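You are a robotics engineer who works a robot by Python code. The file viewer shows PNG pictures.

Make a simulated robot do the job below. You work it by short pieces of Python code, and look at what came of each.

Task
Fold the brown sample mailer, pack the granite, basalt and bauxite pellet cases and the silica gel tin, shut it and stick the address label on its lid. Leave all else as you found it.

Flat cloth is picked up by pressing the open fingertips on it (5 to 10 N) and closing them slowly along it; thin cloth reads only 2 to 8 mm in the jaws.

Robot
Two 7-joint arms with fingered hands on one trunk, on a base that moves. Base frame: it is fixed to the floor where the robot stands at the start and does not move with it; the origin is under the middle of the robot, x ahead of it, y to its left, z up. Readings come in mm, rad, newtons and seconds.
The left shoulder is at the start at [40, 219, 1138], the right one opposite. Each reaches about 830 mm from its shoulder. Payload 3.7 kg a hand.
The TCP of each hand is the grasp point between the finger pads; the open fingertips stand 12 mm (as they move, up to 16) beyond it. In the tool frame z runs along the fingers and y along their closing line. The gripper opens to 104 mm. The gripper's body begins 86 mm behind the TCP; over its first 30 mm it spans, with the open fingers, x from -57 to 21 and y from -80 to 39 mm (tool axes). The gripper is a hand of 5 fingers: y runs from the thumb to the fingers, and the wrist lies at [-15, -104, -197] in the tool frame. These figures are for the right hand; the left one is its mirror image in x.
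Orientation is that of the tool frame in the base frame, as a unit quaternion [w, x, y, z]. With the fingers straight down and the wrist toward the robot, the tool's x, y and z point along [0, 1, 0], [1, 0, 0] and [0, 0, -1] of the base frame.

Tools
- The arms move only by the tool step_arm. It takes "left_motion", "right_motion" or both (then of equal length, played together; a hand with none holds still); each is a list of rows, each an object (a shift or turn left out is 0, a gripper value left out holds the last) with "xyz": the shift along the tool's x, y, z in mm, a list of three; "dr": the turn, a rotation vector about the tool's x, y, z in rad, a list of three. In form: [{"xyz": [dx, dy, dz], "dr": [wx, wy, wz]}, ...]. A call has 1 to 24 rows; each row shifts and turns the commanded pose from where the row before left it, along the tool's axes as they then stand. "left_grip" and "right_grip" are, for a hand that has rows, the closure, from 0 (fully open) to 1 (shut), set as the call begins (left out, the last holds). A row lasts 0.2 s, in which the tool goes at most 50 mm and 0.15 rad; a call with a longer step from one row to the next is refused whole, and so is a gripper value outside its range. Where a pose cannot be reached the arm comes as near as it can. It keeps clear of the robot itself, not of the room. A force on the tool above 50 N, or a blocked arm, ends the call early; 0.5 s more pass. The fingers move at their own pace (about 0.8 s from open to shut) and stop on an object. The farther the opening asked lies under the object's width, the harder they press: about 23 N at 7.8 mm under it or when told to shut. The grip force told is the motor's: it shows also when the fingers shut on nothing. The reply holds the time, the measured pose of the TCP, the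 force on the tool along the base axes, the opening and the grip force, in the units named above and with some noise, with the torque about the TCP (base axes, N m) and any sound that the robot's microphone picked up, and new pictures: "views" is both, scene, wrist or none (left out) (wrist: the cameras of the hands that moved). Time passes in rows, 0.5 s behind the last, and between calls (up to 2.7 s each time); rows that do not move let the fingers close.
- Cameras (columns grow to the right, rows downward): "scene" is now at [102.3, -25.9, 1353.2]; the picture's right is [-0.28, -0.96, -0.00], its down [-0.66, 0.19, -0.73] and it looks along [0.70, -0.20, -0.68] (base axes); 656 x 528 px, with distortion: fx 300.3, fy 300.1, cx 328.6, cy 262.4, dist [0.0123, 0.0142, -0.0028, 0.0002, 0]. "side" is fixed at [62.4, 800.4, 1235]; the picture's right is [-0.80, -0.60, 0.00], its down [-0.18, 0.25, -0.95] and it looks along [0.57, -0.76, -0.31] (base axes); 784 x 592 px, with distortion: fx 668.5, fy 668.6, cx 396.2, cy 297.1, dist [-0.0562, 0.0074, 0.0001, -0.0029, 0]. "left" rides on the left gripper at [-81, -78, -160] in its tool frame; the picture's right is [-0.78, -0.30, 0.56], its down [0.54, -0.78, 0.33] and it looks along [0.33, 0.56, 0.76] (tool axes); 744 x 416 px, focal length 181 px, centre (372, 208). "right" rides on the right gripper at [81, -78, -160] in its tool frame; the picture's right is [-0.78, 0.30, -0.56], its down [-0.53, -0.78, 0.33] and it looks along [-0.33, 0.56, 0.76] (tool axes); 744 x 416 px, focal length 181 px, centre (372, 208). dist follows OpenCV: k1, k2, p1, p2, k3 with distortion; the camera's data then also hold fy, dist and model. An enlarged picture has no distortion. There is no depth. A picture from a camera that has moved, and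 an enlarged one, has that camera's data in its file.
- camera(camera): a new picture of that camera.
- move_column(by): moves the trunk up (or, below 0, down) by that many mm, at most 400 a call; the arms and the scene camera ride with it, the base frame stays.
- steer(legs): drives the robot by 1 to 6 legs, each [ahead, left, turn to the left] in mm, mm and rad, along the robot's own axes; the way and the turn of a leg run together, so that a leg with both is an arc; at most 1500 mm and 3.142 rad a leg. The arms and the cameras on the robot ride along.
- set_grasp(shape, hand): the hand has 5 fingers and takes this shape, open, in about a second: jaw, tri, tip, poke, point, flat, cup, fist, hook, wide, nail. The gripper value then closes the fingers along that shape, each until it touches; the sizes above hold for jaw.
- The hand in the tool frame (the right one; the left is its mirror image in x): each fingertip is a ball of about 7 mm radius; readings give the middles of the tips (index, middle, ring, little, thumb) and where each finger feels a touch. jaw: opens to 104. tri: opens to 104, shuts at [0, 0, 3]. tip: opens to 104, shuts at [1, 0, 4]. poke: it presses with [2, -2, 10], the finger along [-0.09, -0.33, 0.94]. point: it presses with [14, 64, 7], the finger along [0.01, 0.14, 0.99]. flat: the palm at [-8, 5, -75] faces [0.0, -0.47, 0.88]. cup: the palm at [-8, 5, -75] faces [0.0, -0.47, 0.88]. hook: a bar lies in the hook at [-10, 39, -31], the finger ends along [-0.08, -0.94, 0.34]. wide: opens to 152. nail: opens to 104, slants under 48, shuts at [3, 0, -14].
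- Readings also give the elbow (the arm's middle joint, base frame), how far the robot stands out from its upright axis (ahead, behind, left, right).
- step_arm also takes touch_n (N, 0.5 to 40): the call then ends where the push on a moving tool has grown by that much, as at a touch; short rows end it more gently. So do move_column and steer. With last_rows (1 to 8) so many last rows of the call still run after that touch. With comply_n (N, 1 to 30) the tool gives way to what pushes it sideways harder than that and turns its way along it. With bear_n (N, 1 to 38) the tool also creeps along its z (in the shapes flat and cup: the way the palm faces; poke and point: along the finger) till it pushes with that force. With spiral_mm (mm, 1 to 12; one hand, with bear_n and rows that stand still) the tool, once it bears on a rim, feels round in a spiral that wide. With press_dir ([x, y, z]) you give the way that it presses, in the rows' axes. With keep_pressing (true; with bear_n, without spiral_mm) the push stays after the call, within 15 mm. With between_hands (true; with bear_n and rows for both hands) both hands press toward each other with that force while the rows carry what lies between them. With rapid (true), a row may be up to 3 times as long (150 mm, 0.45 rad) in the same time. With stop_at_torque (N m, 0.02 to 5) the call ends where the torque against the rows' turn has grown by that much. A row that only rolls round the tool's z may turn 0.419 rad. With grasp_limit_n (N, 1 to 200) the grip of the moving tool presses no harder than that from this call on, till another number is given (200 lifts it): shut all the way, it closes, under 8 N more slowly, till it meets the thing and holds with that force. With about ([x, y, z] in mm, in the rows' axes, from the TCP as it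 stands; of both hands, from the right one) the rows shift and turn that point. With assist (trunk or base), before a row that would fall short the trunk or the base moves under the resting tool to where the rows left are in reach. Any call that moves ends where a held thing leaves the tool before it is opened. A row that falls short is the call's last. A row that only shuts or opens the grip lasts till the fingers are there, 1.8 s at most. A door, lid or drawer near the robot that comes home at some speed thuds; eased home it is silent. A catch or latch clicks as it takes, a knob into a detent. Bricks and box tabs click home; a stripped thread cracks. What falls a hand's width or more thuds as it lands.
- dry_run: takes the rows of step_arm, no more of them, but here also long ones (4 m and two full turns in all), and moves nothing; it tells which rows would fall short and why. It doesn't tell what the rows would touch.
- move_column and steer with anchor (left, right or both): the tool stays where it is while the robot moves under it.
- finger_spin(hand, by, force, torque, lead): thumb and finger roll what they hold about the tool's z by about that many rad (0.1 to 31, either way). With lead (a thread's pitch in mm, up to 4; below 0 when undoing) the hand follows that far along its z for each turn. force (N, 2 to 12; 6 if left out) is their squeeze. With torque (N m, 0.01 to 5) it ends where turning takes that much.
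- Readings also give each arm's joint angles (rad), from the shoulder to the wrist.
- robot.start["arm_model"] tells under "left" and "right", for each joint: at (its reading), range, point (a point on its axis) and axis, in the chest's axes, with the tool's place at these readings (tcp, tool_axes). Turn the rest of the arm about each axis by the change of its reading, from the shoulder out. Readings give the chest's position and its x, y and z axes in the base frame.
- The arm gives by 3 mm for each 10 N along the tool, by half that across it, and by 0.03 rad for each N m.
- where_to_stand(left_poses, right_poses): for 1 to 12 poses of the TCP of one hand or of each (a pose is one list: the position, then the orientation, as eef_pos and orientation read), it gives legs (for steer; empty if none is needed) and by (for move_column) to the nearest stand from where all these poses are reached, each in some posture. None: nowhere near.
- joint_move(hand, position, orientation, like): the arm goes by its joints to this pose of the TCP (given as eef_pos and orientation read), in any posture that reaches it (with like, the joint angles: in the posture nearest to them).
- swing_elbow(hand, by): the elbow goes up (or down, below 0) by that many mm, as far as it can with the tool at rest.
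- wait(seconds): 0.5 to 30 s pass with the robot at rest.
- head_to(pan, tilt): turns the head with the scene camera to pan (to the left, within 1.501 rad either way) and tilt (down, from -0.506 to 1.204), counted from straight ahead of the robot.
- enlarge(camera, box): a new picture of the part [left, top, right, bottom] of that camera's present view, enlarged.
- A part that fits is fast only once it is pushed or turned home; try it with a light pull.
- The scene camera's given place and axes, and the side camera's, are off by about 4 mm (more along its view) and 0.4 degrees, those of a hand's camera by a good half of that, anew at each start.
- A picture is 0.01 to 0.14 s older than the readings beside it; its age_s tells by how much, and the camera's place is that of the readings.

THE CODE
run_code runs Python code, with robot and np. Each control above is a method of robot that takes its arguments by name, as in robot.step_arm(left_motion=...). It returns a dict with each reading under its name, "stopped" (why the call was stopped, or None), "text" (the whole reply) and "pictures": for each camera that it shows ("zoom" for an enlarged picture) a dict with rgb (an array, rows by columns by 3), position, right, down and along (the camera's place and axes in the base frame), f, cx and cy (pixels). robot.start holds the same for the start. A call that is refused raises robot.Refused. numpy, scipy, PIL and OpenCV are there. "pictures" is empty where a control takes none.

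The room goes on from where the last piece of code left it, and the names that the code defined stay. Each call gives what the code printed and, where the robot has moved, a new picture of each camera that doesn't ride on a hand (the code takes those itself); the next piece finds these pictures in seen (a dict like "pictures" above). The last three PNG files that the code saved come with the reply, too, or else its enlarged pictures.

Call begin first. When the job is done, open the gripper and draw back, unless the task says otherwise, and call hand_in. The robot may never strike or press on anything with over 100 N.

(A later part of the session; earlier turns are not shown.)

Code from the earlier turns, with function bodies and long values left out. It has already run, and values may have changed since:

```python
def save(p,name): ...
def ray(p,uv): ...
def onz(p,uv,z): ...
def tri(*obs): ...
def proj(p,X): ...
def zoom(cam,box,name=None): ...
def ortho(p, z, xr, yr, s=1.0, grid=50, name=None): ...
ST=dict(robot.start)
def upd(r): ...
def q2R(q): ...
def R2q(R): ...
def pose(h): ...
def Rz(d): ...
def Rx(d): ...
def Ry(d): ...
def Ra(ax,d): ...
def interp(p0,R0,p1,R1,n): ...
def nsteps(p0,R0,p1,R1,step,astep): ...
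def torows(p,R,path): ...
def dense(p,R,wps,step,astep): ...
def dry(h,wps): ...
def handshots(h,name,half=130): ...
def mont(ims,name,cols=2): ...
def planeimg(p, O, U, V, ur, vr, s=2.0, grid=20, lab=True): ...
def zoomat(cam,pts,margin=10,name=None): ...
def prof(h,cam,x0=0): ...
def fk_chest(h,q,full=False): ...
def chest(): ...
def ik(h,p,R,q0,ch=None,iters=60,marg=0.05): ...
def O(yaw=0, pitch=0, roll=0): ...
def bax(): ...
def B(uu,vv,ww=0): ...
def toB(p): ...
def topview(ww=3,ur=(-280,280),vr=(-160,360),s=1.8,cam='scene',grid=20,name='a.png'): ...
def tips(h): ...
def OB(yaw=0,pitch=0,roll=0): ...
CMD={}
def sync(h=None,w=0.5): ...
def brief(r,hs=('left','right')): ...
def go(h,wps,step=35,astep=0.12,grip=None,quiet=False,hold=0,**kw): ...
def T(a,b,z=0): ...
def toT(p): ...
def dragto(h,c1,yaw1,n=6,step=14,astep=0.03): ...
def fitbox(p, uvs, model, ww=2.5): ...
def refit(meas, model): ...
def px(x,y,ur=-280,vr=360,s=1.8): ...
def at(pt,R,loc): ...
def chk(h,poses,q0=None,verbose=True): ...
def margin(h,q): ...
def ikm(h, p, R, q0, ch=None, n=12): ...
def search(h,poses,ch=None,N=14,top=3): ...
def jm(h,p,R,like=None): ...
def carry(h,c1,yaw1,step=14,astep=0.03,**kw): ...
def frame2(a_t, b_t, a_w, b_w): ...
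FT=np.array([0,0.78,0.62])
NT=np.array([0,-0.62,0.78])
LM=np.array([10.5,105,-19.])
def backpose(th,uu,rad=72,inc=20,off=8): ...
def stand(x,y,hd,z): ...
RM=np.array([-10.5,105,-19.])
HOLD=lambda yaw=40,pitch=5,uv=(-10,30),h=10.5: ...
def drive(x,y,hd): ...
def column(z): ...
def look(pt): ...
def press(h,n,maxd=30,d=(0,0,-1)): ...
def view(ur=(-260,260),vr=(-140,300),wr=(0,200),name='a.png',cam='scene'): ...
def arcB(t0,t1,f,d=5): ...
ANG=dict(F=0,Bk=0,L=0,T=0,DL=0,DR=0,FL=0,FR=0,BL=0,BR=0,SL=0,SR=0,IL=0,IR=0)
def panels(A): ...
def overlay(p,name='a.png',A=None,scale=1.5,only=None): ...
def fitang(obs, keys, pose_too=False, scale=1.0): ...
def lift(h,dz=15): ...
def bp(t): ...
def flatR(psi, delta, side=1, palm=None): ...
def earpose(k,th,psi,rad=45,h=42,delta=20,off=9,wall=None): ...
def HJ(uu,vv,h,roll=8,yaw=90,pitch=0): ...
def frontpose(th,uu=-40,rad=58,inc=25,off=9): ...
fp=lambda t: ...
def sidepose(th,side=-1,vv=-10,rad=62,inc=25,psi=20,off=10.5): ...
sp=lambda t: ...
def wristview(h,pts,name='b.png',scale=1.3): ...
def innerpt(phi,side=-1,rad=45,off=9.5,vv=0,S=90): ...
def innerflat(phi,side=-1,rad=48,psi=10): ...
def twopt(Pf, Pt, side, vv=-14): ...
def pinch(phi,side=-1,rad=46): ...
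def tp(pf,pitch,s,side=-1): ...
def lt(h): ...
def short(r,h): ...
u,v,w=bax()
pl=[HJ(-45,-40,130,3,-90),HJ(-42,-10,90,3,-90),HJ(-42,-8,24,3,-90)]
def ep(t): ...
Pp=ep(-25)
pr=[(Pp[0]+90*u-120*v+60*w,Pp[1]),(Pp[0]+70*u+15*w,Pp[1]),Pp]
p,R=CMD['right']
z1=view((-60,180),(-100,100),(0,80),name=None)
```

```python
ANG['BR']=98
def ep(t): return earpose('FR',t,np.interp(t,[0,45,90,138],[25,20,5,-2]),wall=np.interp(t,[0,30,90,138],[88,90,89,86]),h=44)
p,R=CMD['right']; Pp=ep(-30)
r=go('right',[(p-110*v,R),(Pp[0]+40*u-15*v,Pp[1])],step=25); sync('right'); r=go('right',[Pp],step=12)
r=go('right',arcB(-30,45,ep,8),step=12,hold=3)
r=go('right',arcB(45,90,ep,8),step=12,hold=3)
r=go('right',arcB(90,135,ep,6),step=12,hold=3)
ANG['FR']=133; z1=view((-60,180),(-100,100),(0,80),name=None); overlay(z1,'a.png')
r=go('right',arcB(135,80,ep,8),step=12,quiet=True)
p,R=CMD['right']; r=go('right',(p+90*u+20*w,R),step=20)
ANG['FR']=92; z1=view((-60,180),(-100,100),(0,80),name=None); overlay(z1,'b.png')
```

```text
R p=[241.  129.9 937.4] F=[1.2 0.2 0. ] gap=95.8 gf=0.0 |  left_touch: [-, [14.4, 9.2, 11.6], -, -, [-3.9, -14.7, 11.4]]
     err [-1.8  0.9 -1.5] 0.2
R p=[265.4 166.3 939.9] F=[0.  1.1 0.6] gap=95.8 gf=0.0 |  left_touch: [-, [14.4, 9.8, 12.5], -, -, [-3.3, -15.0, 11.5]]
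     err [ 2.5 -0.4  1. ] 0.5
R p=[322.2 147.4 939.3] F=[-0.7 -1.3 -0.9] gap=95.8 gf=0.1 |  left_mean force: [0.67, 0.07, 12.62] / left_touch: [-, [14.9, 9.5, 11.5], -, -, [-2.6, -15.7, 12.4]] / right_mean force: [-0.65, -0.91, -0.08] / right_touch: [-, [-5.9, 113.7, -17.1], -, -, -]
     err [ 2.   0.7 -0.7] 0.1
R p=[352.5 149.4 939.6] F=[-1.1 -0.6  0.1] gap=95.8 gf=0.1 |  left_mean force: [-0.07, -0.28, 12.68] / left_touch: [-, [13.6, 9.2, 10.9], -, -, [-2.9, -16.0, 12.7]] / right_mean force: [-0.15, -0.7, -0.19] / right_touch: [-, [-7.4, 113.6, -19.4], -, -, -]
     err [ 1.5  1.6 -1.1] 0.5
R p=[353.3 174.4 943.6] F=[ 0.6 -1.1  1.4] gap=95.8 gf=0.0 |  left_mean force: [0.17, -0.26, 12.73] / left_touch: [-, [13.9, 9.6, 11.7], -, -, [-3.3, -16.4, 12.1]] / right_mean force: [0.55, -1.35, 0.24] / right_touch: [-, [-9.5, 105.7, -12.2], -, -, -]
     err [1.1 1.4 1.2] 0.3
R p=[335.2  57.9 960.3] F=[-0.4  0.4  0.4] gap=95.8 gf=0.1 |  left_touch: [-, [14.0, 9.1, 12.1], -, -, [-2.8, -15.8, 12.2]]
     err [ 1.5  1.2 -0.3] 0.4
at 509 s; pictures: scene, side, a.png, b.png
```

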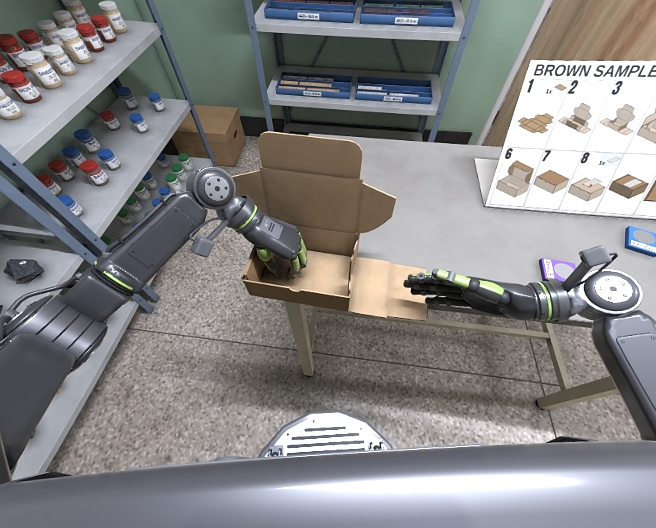

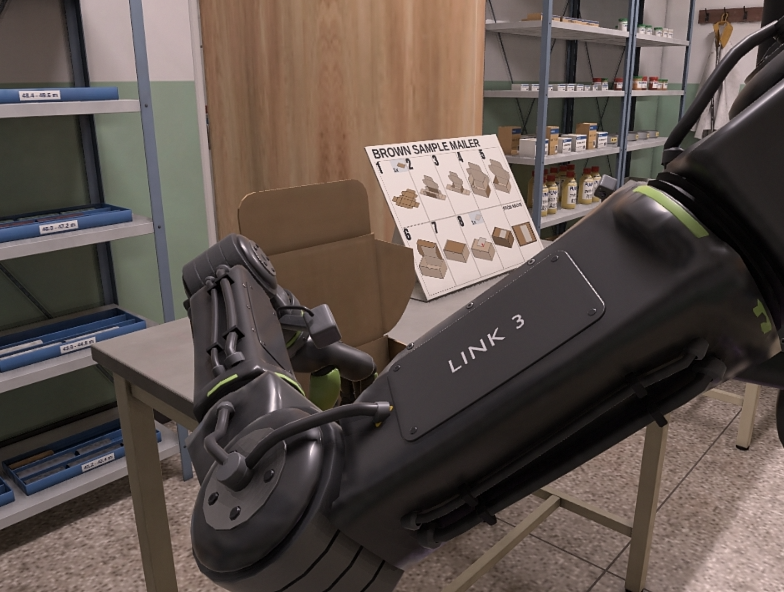

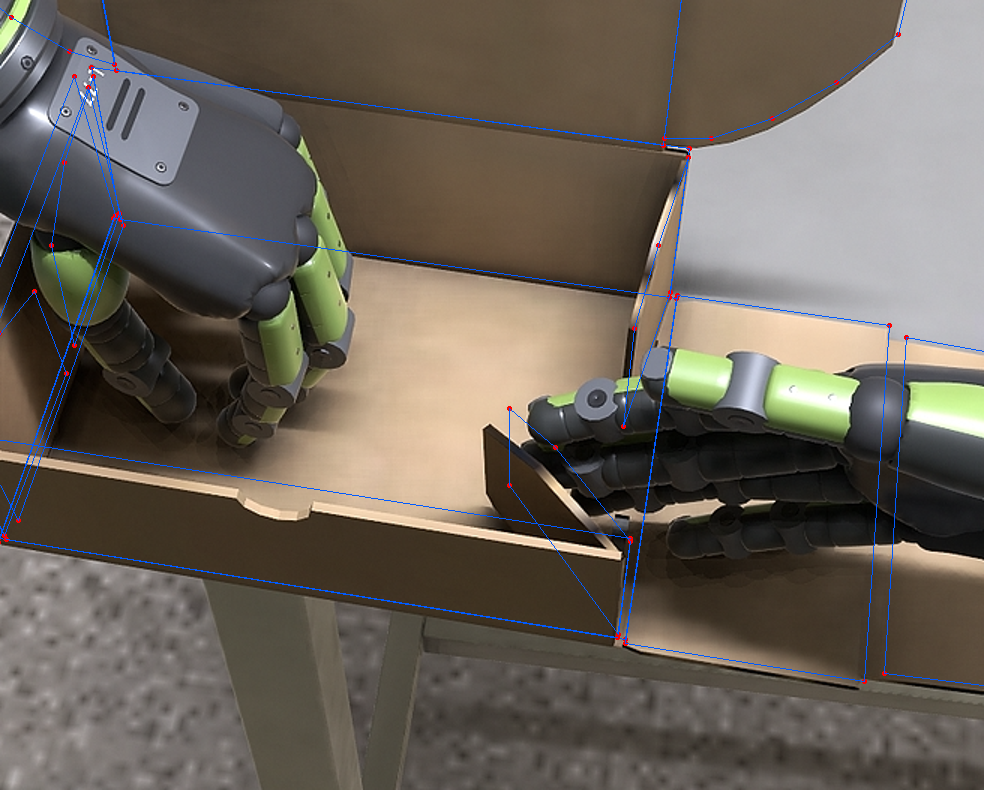

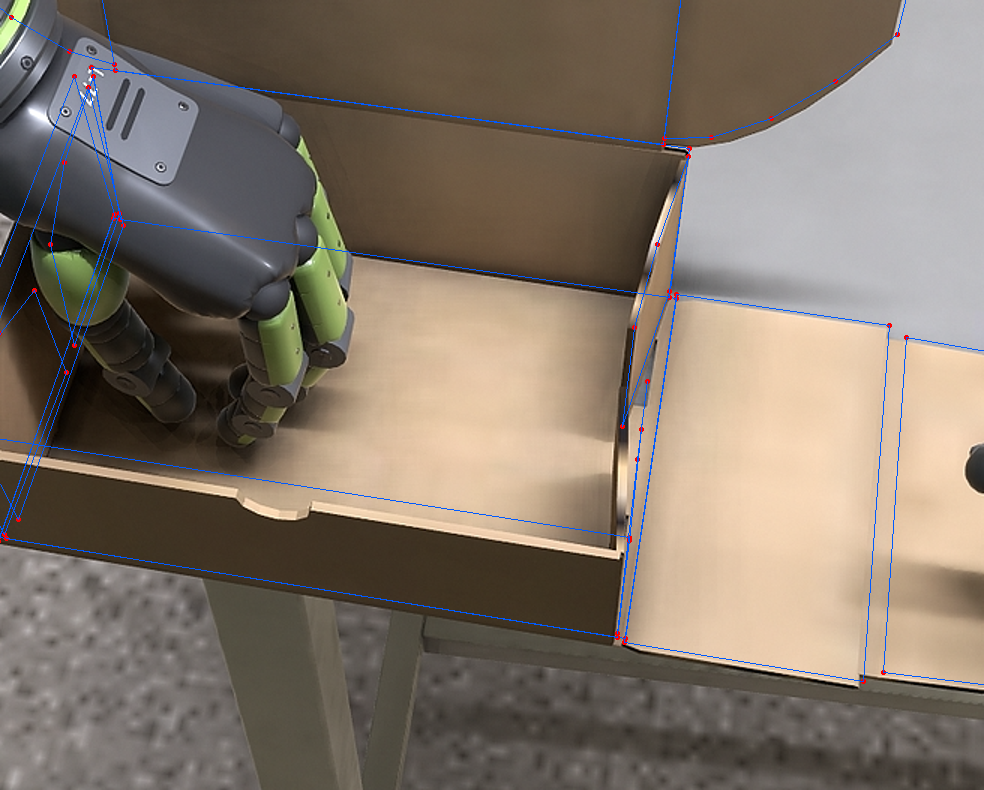

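```python
p,R=CMD['right']; r=go('right',(p+60*w,R),step=25,quiet=True)
upd(robot.set_grasp(shape='jaw',hand='right')); sync('right')
P0,g0=tp((-70,110),0,70,side=1); P1,_=tp((-70,42),0,70,side=1); P2,_=tp((-96,42),0,70,side=1)
for P in (P0,P1,P2): P[0][:]+=3*v
r=go('right',[P0],grip=g0,step=25); sync('right')
r=go('right',[P1],step=15,quiet=True); r=go('right',[P2],step=4,hold=3); print([np.round(toB(t),1) for t in tips('right')])
r=go('right',[P1,P0,(P0[0]+90*u-30*v,P0[1])],step=15)
ANG.update(FR=90,BR=90,F=85); z1=view((-60,180),(-100,100),(0,80),name=None); overlay(z1,'a.png')
```

```text
R p=[454.4 194.  973.6] F=[-0.7  0.1  0.4] gap=56.5 gf=0.0 |  left_touch: [-, [13.8, 8.8, 11.8], -, -, [-3.0, -16.3, 11.4]]
     err [-0.3 -0.4  0.1] 0.5
R p=[449.1 168.4 903.1] F=[ 0.4 -0.1  0. ] gap=57.1 gf=0.1 |  left_mean force: [0.25, -0.56, 13.06] / left_touch: [-, [13.4, 8.7, 11.6], -, -, [-2.7, -16.3, 12.9]] / right_mean force: [0.0, 0.35, 0.24]
     err [-2.2 -0.2 -2.4] 0.4
[array([ 96.9, -18.9,  38.6]), array([97.3, -1.6, 38.6]), array([96.6, 15.5, 43.6]), array([93.5, 31.1, 55.2]), array([167.9, -13.3,  40.7])]
R p=[411.8 108.  972.8] F=[ 0.7 -0.1 -0.1] gap=57.1 gf=0.0 |  left_touch: [-, [13.6, 7.7, 12.1], -, -, [-2.9, -15.7, 11.6]]
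     err [-1.3 -1.1 -0.7] 0.2
at 522 s; pictures: scene, side, a.png
```

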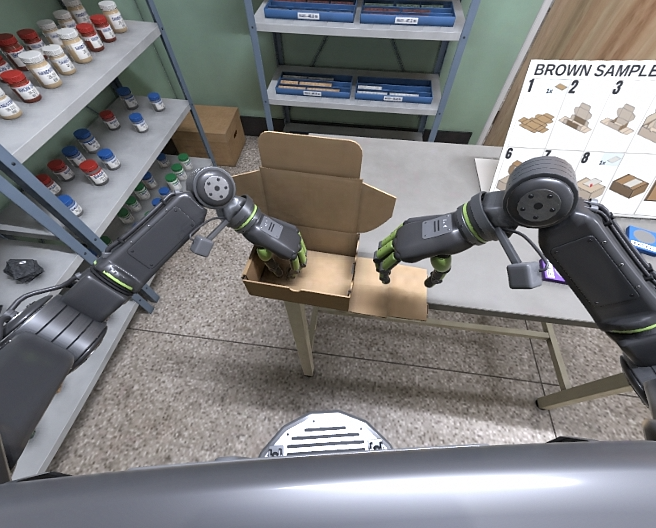

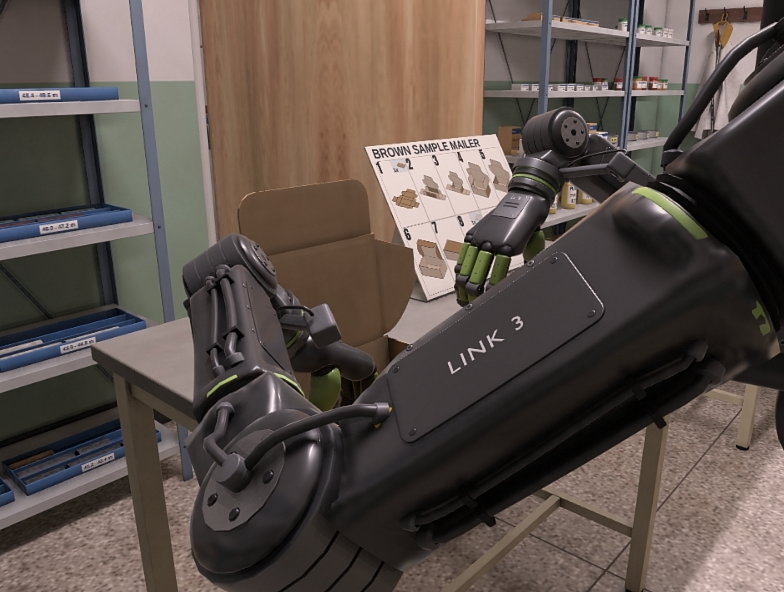

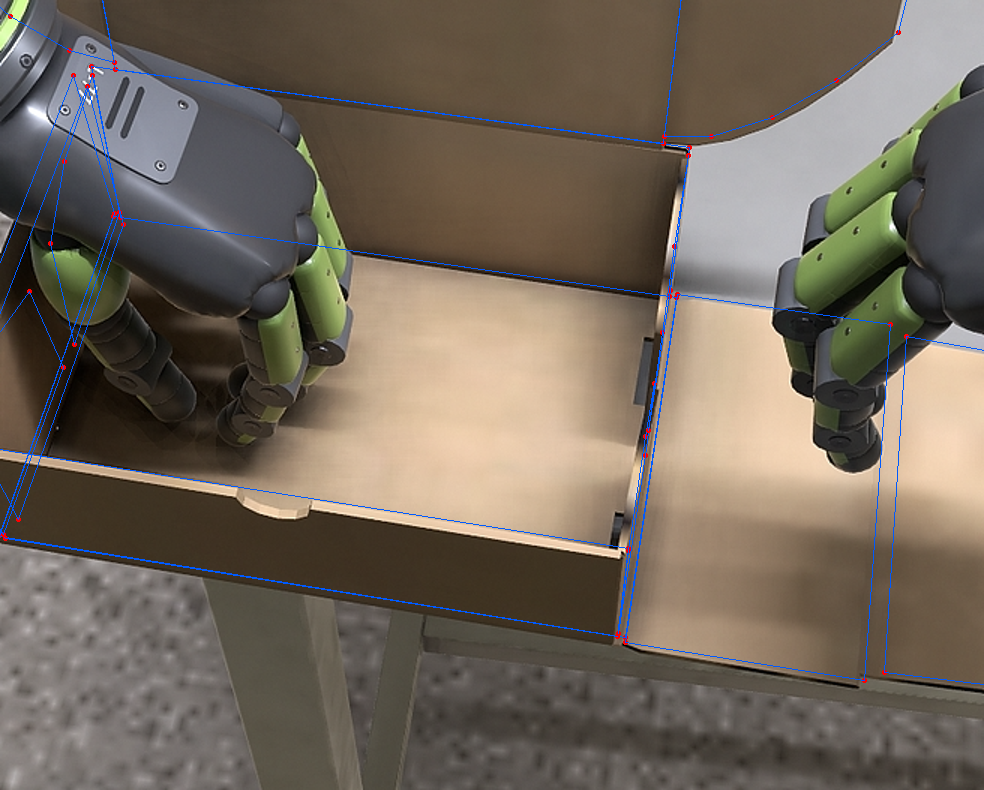

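```python
p,R=CMD['right']; r=go('right',(p+60*u-110*v,R),step=25)
upd(robot.set_grasp(shape='flat',hand='right')); sync('right')
topview(0,(80,340),(-100,60),3.5,grid=10,name='a.png')
def spr(t): return sidepose(t,1,vv=np.interp(t,[0,25,50,70],[-52,-50,-25,-8]),inc=np.interp(t,[0,30,50,70],[25,22,5,-3]),psi=np.interp(t,[0,30,70],[50,50,20]),rad=62)
pr=[sidepose(25,1,vv=-150,inc=5,psi=50),sidepose(-25,1,vv=-110,inc=25,psi=50),sidepose(-25,1,vv=-52,inc=25,psi=50)]+[spr(t) for t in (0,25,50,70,90)]
chk('right',pr); r=dry('right',pr)
```

```text
R p=[325.2  74.4 973. ] F=[ 0.8 -0.1  0.4] gap=57.1 gf=0.0 |  left_touch: [-, [14.3, 9.2, 11.8], -, -, [-3.0, -14.9, 11.7]] / right hand out of reach, approached as far as the arm can: row 5 (row 5: joint 4 at its end (1 is at the shoulder); short by 12.0 mm and 0.0 rad)
     err [29.1 10.3 -0.5] 0.5
[250. 130. 793.] e=0.000 [-1.03 -0.04  0.07  2.03  2.15 -0.66 -2.32] elbow [-155.    5. 1040.]
[319. 151. 724.] e=0.000 [-0.57 -0.12  0.17  1.35  2.39 -1.16 -2.65] elbow [-49.  39. 943.]
[377. 143. 724.] e=0.000 [-0.44 -0.09  0.17  1.31  2.38 -1.08 -2.58] elbow [-12.  31. 925.]
[375. 133. 749.] e=0.000 [-0.5  -0.07  0.17  1.45  2.37 -1.03 -2.52] elbow [-29.  24. 932.]
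[374. 132. 778.] e=0.000 [-0.58 -0.05  0.14  1.64  2.33 -0.89 -2.42] elbow [-51.  17. 943.]
[384. 111. 817.] e=0.000 [-0.57  0.5  -0.07  1.98  2.04 -0.47 -1.76] elbow [ -14. -144.  974.]
[410. 104. 840.] e=0.000 [-0.31  0.84 -0.24  1.97  1.96 -0.53 -1.41] elbow [  82. -219. 1009.]
[413. 124. 848.] e=0.000 [-0.24  0.86 -0.33  2.01  1.88 -0.46 -1.31] elbow [  96. -220. 1009.]
right hand would fall short: row 1, 2 (row 1: joint 4 at its end (1 is at the shoulder); short by 200.0 mm and 1.134 rad; another posture of the arm reaches the last pose; with assist the robot looks for a place from which the rows are in reach)
right fingertips at the last pose, as now bent (base frame): [[432.0, 186.0, 923.0], [458.0, 185.0, 925.0], [473.0, 167.0, 925.0], [480.0, 133.0, 922.0], [386.0, 160.0, 919.0]]
at 525 s; pictures: scene, side, a.png
```

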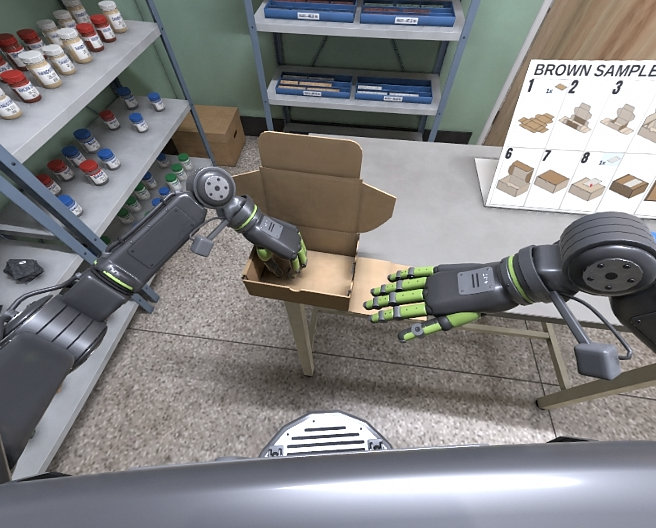

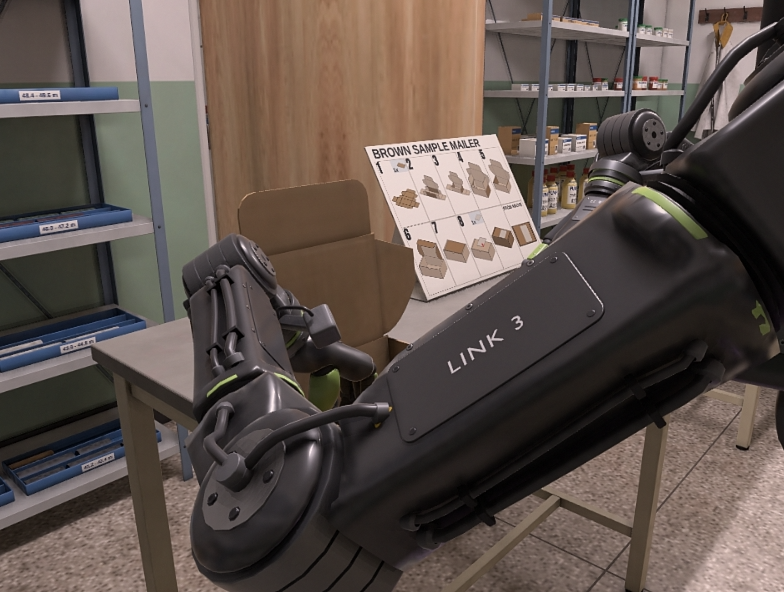

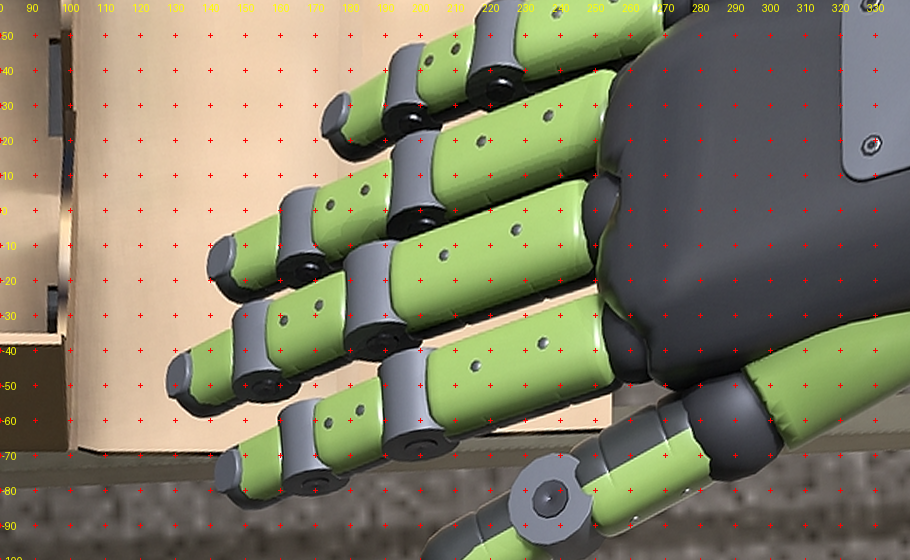

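```python
print(toB(T(240,3)),toB(T(330,3)))
def flatat(pt,side,inc,psi):
    u,v,w=bax(); i,ps=np.radians([inc,psi]); f=np.cos(i)*(-side*np.cos(ps)*u+np.sin(ps)*v)+np.sin(i)*w
    return at(B(*pt),frame2(FT,NT,f,-w),LM if side<0 else RM)
pr0=[flatat((175,-75,95),1,-25,5),flatat((175,-130,60),1,-5,25),flatat((170,-130,-25),1,25,50)]
chk('right',pr0+pr[2:]); r=dry('right',pr0+pr[2:])
if 'every row' in r['text']:
    r=go('right',pr0,step=20); sync('right')
    topview(0,(80,340),(-100,60),3.5,grid=10,name='a.png')
```

```text
[160.886 -24.209   0.   ] [250.809 -20.478   0.   ]
[351.  40. 912.] e=0.000 [-0.41  0.94  0.2   2.27  1.61 -1.14 -0.9 ] elbow [  76. -244. 1042.]
[277.  81. 846.] e=0.000 [-0.91  0.4   0.25  2.26  1.73 -0.82 -1.51] elbow [ -98. -129. 1025.]
[297. 138. 733.] e=0.000 [-0.62 -0.17  0.26  1.4   2.32 -1.22 -2.59] elbow [-65.  50. 953.]
[377. 143. 724.] e=0.000 [-0.43 -0.14  0.25  1.31  2.29 -1.12 -2.54] elbow [-10.  46. 925.]
[375. 133. 749.] e=0.000 [-0.49 -0.13  0.24  1.45  2.28 -1.07 -2.47] elbow [-27.  41. 932.]
[374. 132. 778.] e=0.000 [-0.57 -0.12  0.21  1.64  2.23 -0.95 -2.36] elbow [-49.  37. 943.]
[384. 111. 817.] e=0.000 [-0.58  0.38  0.02  1.98  1.89 -0.59 -1.66] elbow [ -26. -113.  962.]
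[410. 104. 840.] e=0.000 [-0.35  0.69 -0.1   1.97  1.79 -0.69 -1.33] elbow [  61. -188.  982.]
[413. 124. 848.] e=0.000 [-0.3   0.69 -0.17  2.01  1.71 -0.64 -1.23] elbow [  71. -187.  979.]
every row is in reach
right fingertips at the last pose, as now bent (base frame): [[432.0, 186.0, 924.0], [458.0, 185.0, 925.0], [473.0, 167.0, 925.0], [480.0, 133.0, 922.0], [386.0, 159.0, 920.0]]
R p=[298.3 138.8 733.1] F=[-0.7 -0.2  0.3] gap=0.1 gf=0.1 |  left_touch: [-, [12.2, 9.0, 12.5], -, -, [-3.6, -15.0, 11.9]]
     err [1.  0.3 0.5] 0.3
at 530 s; pictures: scene, side, a.png
```

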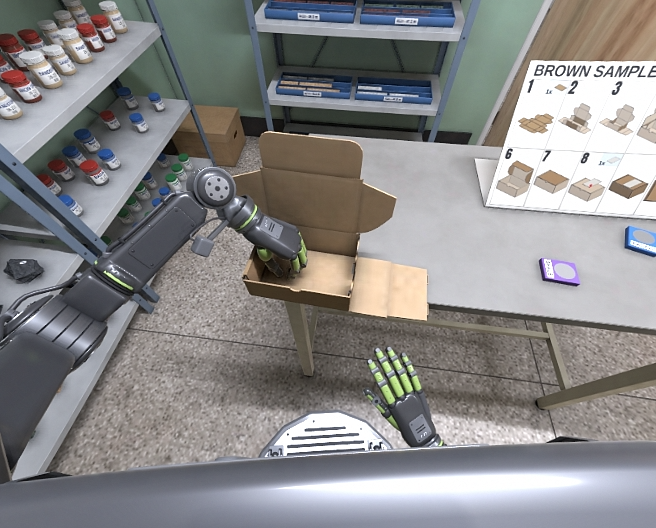

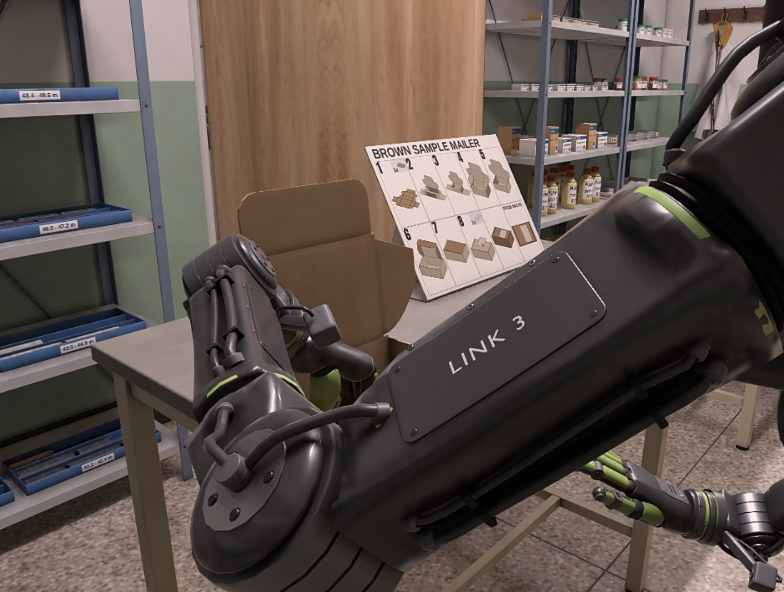

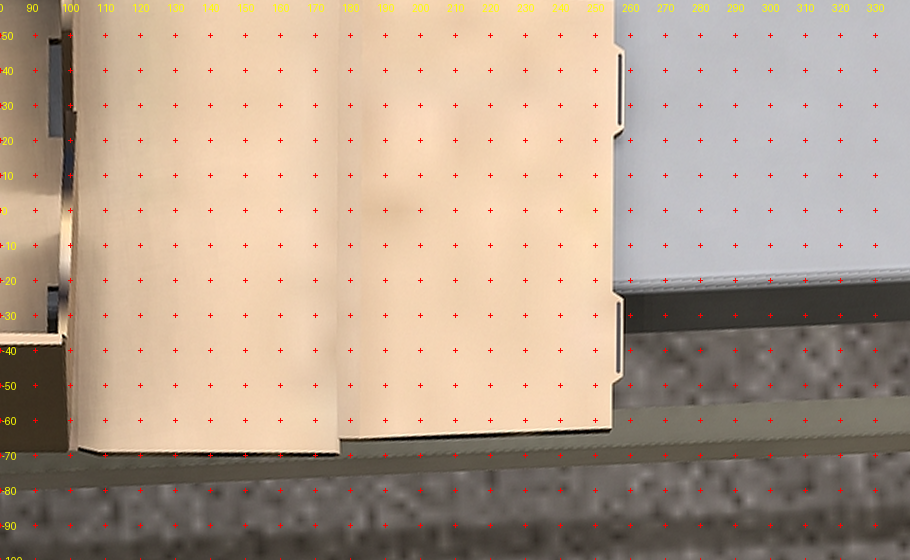

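```python
r=go('right',[sidepose(-20,1,vv=-75,inc=25,psi=50)],step=15,quiet=True)
r=go('right',[sidepose(-15,1,vv=-52,inc=25,psi=50)],step=6,touch_n=3); print([np.round(toB(t),1) for t in tips('right')])
r=go('right',arcB(-15,25,spr,5),step=12,hold=3)
r=go('right',arcB(25,70,spr,4),step=12,hold=3)
ANG['SR']=70; z1=view((-60,220),(-100,100),(0,160),name=None); overlay(z1,'a.png')
```

```text
R p=[376.  136.5 731.5] F=[ 0.4 -0.8  0.4] gap=0.1 gf=0.0 |  left_touch: [-, [12.1, 8.6, 12.3], -, -, [-4.2, -14.6, 12.7]]
     err [ 0.1 -1.4 -1.9] 0.1
[array([150. , -72.8, -32. ]), array([161.3, -51. , -24.9]), array([184.2, -43.3, -30. ]), array([214.8, -45. , -43.8]), array([ 151.7, -120.5,  -56.8])]
R p=[374.3 130.3 776.5] F=[-0.5  0.2 -1.6] gap=0.1 gf=0.0 |  left_mean force: [0.6, -0.44, 12.91] / left_touch: [-, [12.5, 9.9, 10.6], -, -, [-3.6, -15.8, 12.4]] / right_mean force: [-0.05, -0.27, -2.14] / right_touch: [-, [-7.2, 113.6, -18.3], -, -, -]
     err [ 0.6 -1.6 -1.2] 0.2
R p=[409.3 101.5 839.4] F=[-0.5 -0.9 -0.6] gap=0.1 gf=0.1 |  left_mean force: [-0.22, 1.28, 12.37] / left_touch: [-, [13.2, 8.7, 11.1], -, -, [-3.7, -15.6, 12.2]] / right_mean force: [-0.51, -1.24, -0.66] / right_touch: [-, [-7.9, 113.9, -19.5], -, -, -]
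     err [-0.8 -2.5 -0.9] 0.3
at 539 s; pictures: scene, side, a.png
```

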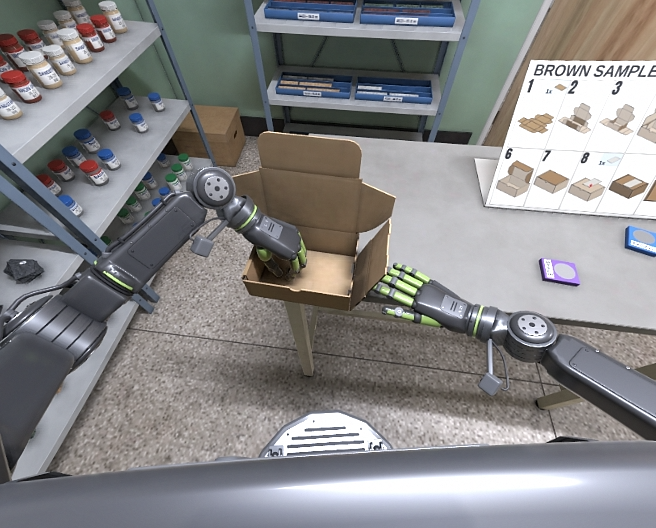

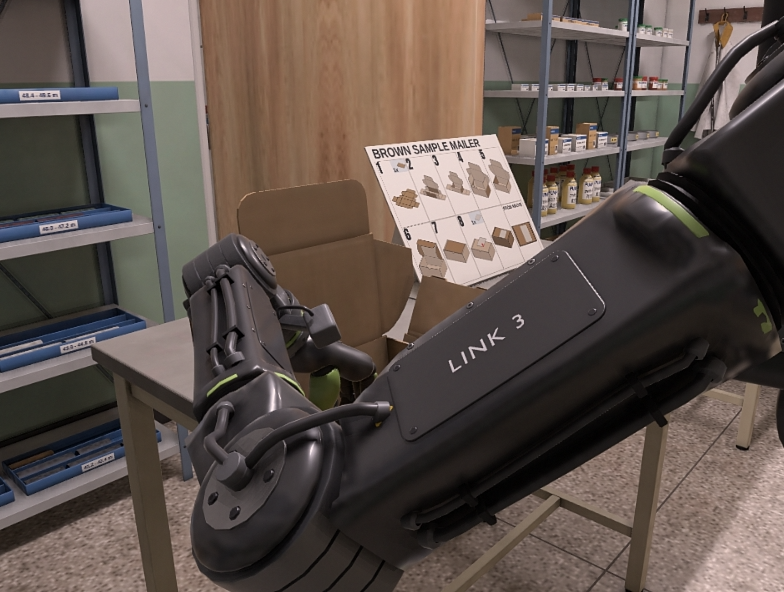

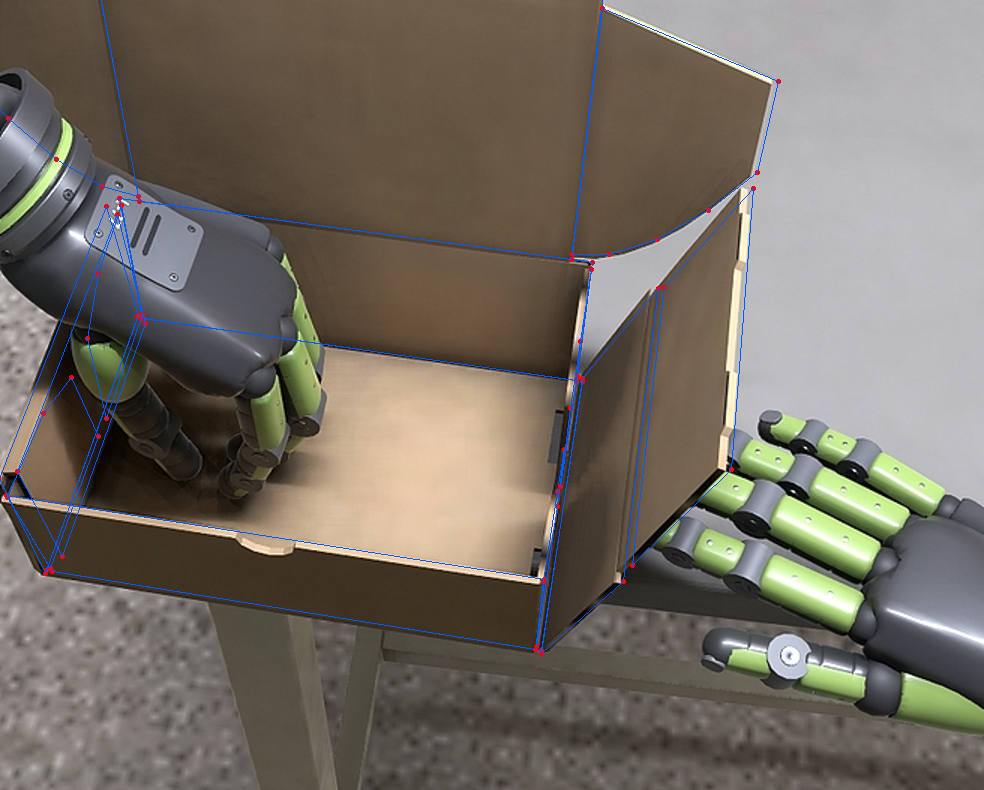

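```python
r=go('right',arcB(70,88,spr,3),step=12,hold=3)
r=go('right',arcB(88,91,spr,1.5),step=12,hold=3)
ANG['SR']=90; z1=view((-60,220),(-100,100),(0,160),name=None); I0=overlay(z1,None,scale=1)
inf=lambda f: innerflat(f,1)
r=go('right',[inf(-3)],step=6,hold=3)
r=go('right',arcB(-3,45,inf,6),step=12,hold=3)
r=go('right',arcB(45,93,inf,6),step=12,hold=3)
ANG['IR']=93; z1=view((-60,220),(-100,100),(0,160),name=None); I2=overlay(z1,None,scale=1)
mont([I0,I2],'a.png')
r=go('right',arcB(93,30,inf,8),step=12,quiet=True)
p,R=CMD['right']
r=go('right',[(p+30*u+15*w,R),(p+110*u+30*w,R)],step=10)
ANG.update(SR=66,IR=50); zr=wristview('left',[B(a,b,c) for a in(60,150) for b in(-70,80) for c in(0,140)])
```

```text
R p=[412.2 120.  846.7] F=[-0.5 -1.3  0.3] gap=0.1 gf=0.1 |  left_mean force: [-0.47, 1.52, 12.88] / left_touch: [-, [12.7, 9.2, 11.8], -, -, [-2.8, -15.3, 11.7]] / right_mean force: [-0.17, -1.2, -0.42] / right_touch: [-, [-6.4, 115.0, -18.2], -, -, -]
     err [-0.3 -2.3 -0.5] 0.5
R p=[412.5 123.1 848. ] F=[-1.3 -2.2  0.5] gap=0.1 gf=0.0 |  left_mean force: [0.39, 2.03, 12.67] / left_touch: [-, [12.8, 8.8, 11.2], -, -, [-4.1, -15.0, 12.2]] / right_mean force: [-0.9, -1.71, 0.34] / right_touch: [-, [-7.0, 114.3, -17.7], -, -, -]
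     err [-0.4 -2.4  0.2] 0.5
R p=[424.6 117.1 909.9] F=[ 0.2  0.7 -0.2] gap=0.1 gf=0.0 |  left_mean force: [-0.22, 0.54, 11.88] / left_touch: [-, [10.3, 8.7, 10.6], -, -, [-3.4, -16.2, 12.3]] / right_mean force: [0.11, -0.46, 0.05]
     err [-0.5 -2.9 -0.3] 0.3
R p=[425.9 145.3 918.7] F=[-0.2 -1.8  0.8] gap=0.1 gf=0.0 |  left_mean force: [-0.57, 1.07, 13.09] / left_touch: [-, [9.6, 10.2, 10.7], -, -, [-3.3, -14.7, 11.9]] / right_mean force: [0.03, -1.91, 0.79] / right_touch: [-, [-9.8, 108.7, -14.4], -, -, -]
     err [-0.1 -1.5 -0.8] 0.5
R p=[426.1 153.5 917.5] F=[-0.3  0.4  2.5] gap=0.1 gf=0.0 |  left_mean force: [-0.04, -0.17, 13.04] / left_touch: [-, [12.3, 8.5, 12.2], -, -, [-3.9, -16.2, 12.3]] / right_mean force: [0.22, 0.05, 1.48] / right_touch: [-, [-11.4, 106.6, -14.3], -, -, -]
     err [ 2.1 -0.5 -0. ] 0.6
R p=[412.   30.1 947.8] F=[ 0.1 -0.7  0.9] gap=0.1 gf=0.0 |  left_touch: [-, [13.0, 8.8, 11.9], -, -, [-3.1, -15.3, 12.2]]
     err [ 0.5 -0.7 -1. ] 0.1
at 557 s; pictures: scene, side, a.png, b.png
```

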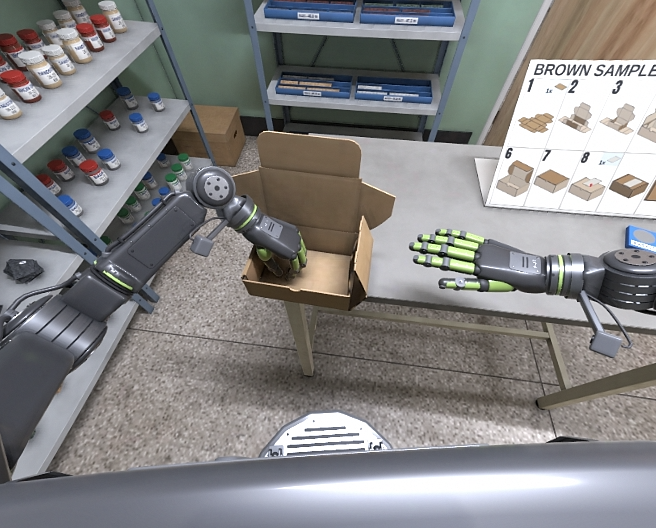

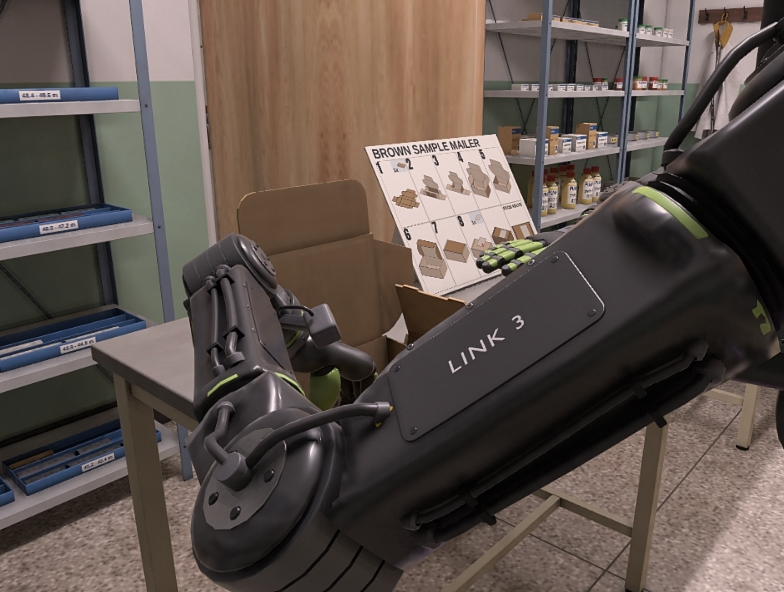

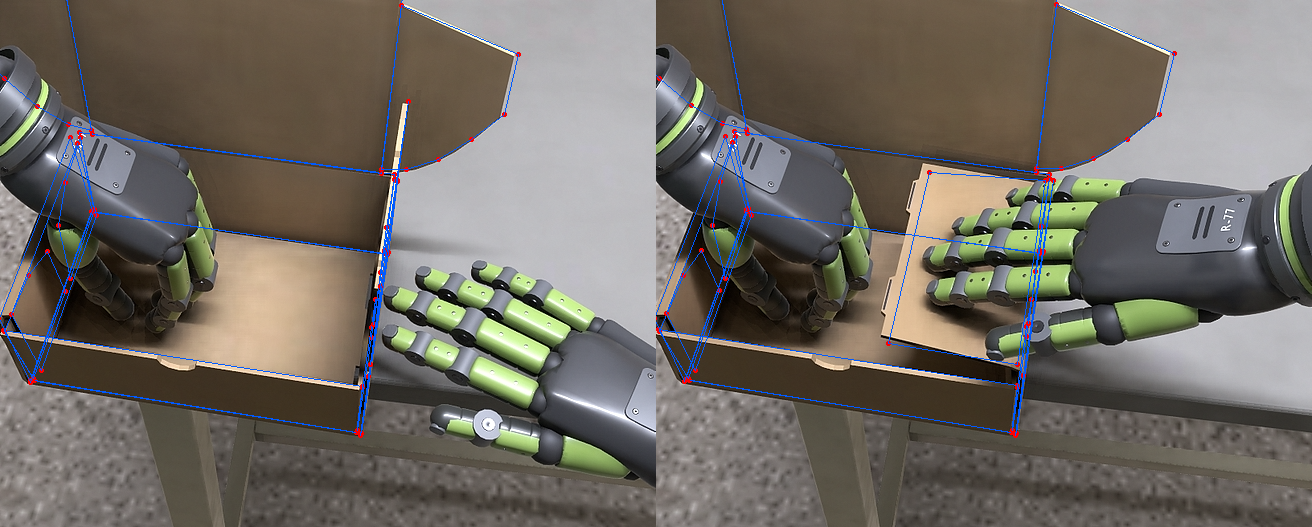

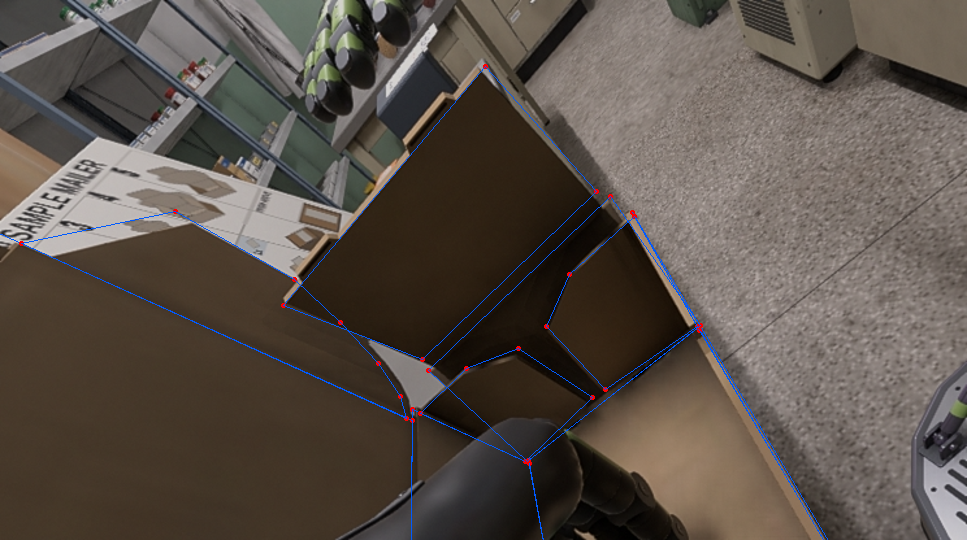

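```python
p,R=CMD['right']; go('right',(p+25*w,R),quiet=True)
upd(robot.set_grasp(shape='jaw',hand='right')); sync('right')
P0,g0=tp((-150,135),35,85,1); P1,_=tp((-120,122),35,85,1); P2,_=tp((-63,114),33,85,1)
chk('right',[P0,P1,P2]+[pinch(f,1)[0] for f in (90,120,150,180)])
r=go('right',[P0],grip=g0,step=20); sync('right')
r=go('right',[P1,P2],step=10,hold=2)
for f in (75,90,100,110,118,125,133,141,149,156):
    P,g=pinch(f,1)
    if f==75:
        q=toB(innerpt(75,1,46,9)); P,g=tp((-q[0],q[2]),28,76,1)
    r=go('right',[P],grip=g,step=5,hold=2,quiet=True); print(f,end=' '); short(r,'right')
    if r['stopped'] or np.linalg.norm(ST['right_wrist_force'])>8: break
ANG.update(SR=90,IR=f); z1=view((-60,220),(-100,100),(0,160),name=None); overlay(z1,'a.png')
zr=wristview('left',[B(a,b,c) for a in(30,110) for b in(-70,80) for c in(0,100)])
```

```text
[441. 114. 973.] e=0.000 [ 0.28  1.12 -0.5   1.99  2.22 -0.81 -1.24] elbow [ 192. -257. 1082.]
[445. 143. 960.] e=0.000 [ 0.35  1.04 -0.6   1.98  2.11 -0.77 -1.17] elbow [ 207. -242. 1063.]
[452. 199. 954.] e=0.000 [ 0.52  0.91 -0.78  1.98  1.87 -0.69 -0.94] elbow [ 244. -213. 1047.]
[454. 215. 939.] e=0.000 [ 0.66  0.87 -0.93  1.98  1.64 -0.72 -0.7 ] elbow [ 272. -200. 1054.]
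[455. 216. 923.] e=0.000 [ 0.84  0.79 -1.07  1.98  1.39 -0.93 -0.4 ] elbow [ 309. -178. 1068.]
[454. 210. 906.] e=0.000 [ 0.9   0.74 -1.13  1.96  1.3  -1.06 -0.3 ] elbow [ 325. -162. 1071.]
[452. 200. 895.] e=0.000 [ 0.91  0.73 -1.16  1.95  1.27 -1.1  -0.29] elbow [ 327. -161. 1072.]
R p=[441.9 113.8 973.4] F=[ 0.  -0.8 -0.7] gap=72.2 gf=0.0 |  left_touch: [-, [12.3, 8.8, 11.0], -, -, [-2.6, -15.5, 11.8]]
     err [ 1.   0.1 -0.1] 0.3
R p=[453.  199.5 954.1] F=[ 0.  -0.7  0.3] gap=71.6 gf=0.0 |  left_mean force: [0.01, -0.15, 11.93] / left_touch: [-, [14.3, 9.3, 11.4], -, -, [-4.1, -14.9, 12.0]] / right_mean force: [0.09, -0.3, 0.77] / right_touch: [-, [-11.6, 43.4, 12.1], -, -, -]
     err [0.7 0.3 0.3] 0.2
75 F=[ 0.7 -0.9  0.6] gap=64.8 gf=0.0 mid=[ 53.9  -2.9 102.3] thumb=[122.9 -14.2  66.2] ['right_mean force: [0.08, -0.68, 0.95]', 'right_touch: [-, [-9.4, 38.8, 11.7], -, -, -]']
90 F=[-0.7 -0.5  1.9] gap=53.7 gf=0.1 mid=[52.4 -2.5 89.6] thumb=[113.7 -13.7  61.2] ['right_mean force: [-0.36, -1.92, 1.02]', 'right_touch: [-, [-11.1, 32.2, 12.0], -, -, -]']
100 F=[ 0.2 -0.3  1.4] gap=51.9 gf=0.1 mid=[49.9 -2.7 82.3] thumb=[113.4 -13.4  59.8] ['right_mean force: [0.3, -0.52, 1.35]', 'right_touch: [-, [-10.8, 32.2, 12.7], -, -, -]']
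110 F=[ 0.  -0.9  2.2] gap=46.0 gf=0.7 mid=[52.4 -2.  74.5] thumb=[111.6 -12.7  58.9] ['right_mean force: [-0.75, -2.14, 3.64]', 'right_touch: [-, [-10.6, 28.8, 11.8], -, -, [-0.6, -23.8, 3.9]]']
118 F=[0.  0.  2.3] gap=45.9 gf=0.1 mid=[51.2 -1.7 66.9] thumb=[112.5 -12.8  54.6] ['right_mean force: [0.27, -0.46, 3.01]', 'right_touch: [-, [-11.1, 30.1, 12.1], -, -, [-0.8, -24.3, 5.6]]']
125 F=[-0.8 -1.1  1.9] gap=43.2 gf=1.3 mid=[53.9 -1.2 61.4] thumb=[111.6 -11.9  53.6] ['right_mean force: [-0.23, -0.47, 2.24]', 'right_touch: [[5.4, 24.9, 8.0], [-11.2, 27.3, 12.0], [-30.7, 22.9, 7.6], -, [-0.6, -22.1, 4.5]]']
133 F=[ 0.9 -0.5  1.7] gap=40.0 gf=1.1 mid=[56.9 -2.4 55. ] thumb=[112.2 -13.6  49.6] ['right_mean force: [0.23, -0.86, 2.81]', 'right_touch: [[6.8, 22.1, 7.5], [-12.7, 26.3, 11.9], -, -, [-0.2, -21.0, 3.3]]']
141 F=[-1.2 -1.   2.4] gap=36.3 gf=1.5 mid=[61.1 -2.5 48.8] thumb=[111.9 -13.8  47.1] ['right_mean force: [-0.35, -1.5, 2.56]', 'right_touch: [[5.4, 20.0, 6.7], [-14.9, 22.0, 9.8], -, -, [0.6, -18.7, 3.1]]']
149 F=[ 0.1 -0.9  2.2] gap=31.5 gf=1.3 mid=[65.8 -2.9 46.7] thumb=[112.2 -14.1  44.7] ['right_mean force: [-0.38, -2.05, 3.15]', 'right_touch: [[5.7, 18.0, 7.0], [-10.4, 17.3, 7.4], -, -, [0.2, -16.3, 2.6]]']
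156 F=[-0.1 -2.4  3.2] gap=28.5 gf=2.8 mid=[73.  -1.9 41.3] thumb=[111.5 -14.1  42.1] ['right_mean force: [-0.31, -2.2, 2.91]', 'right_touch: [[6.4, 13.7, 6.2], [-10.7, 13.7, 5.8], -, -, [-0.4, -14.2, 2.3]]']
at 577 s; pictures: scene, side, a.png, b.png
```

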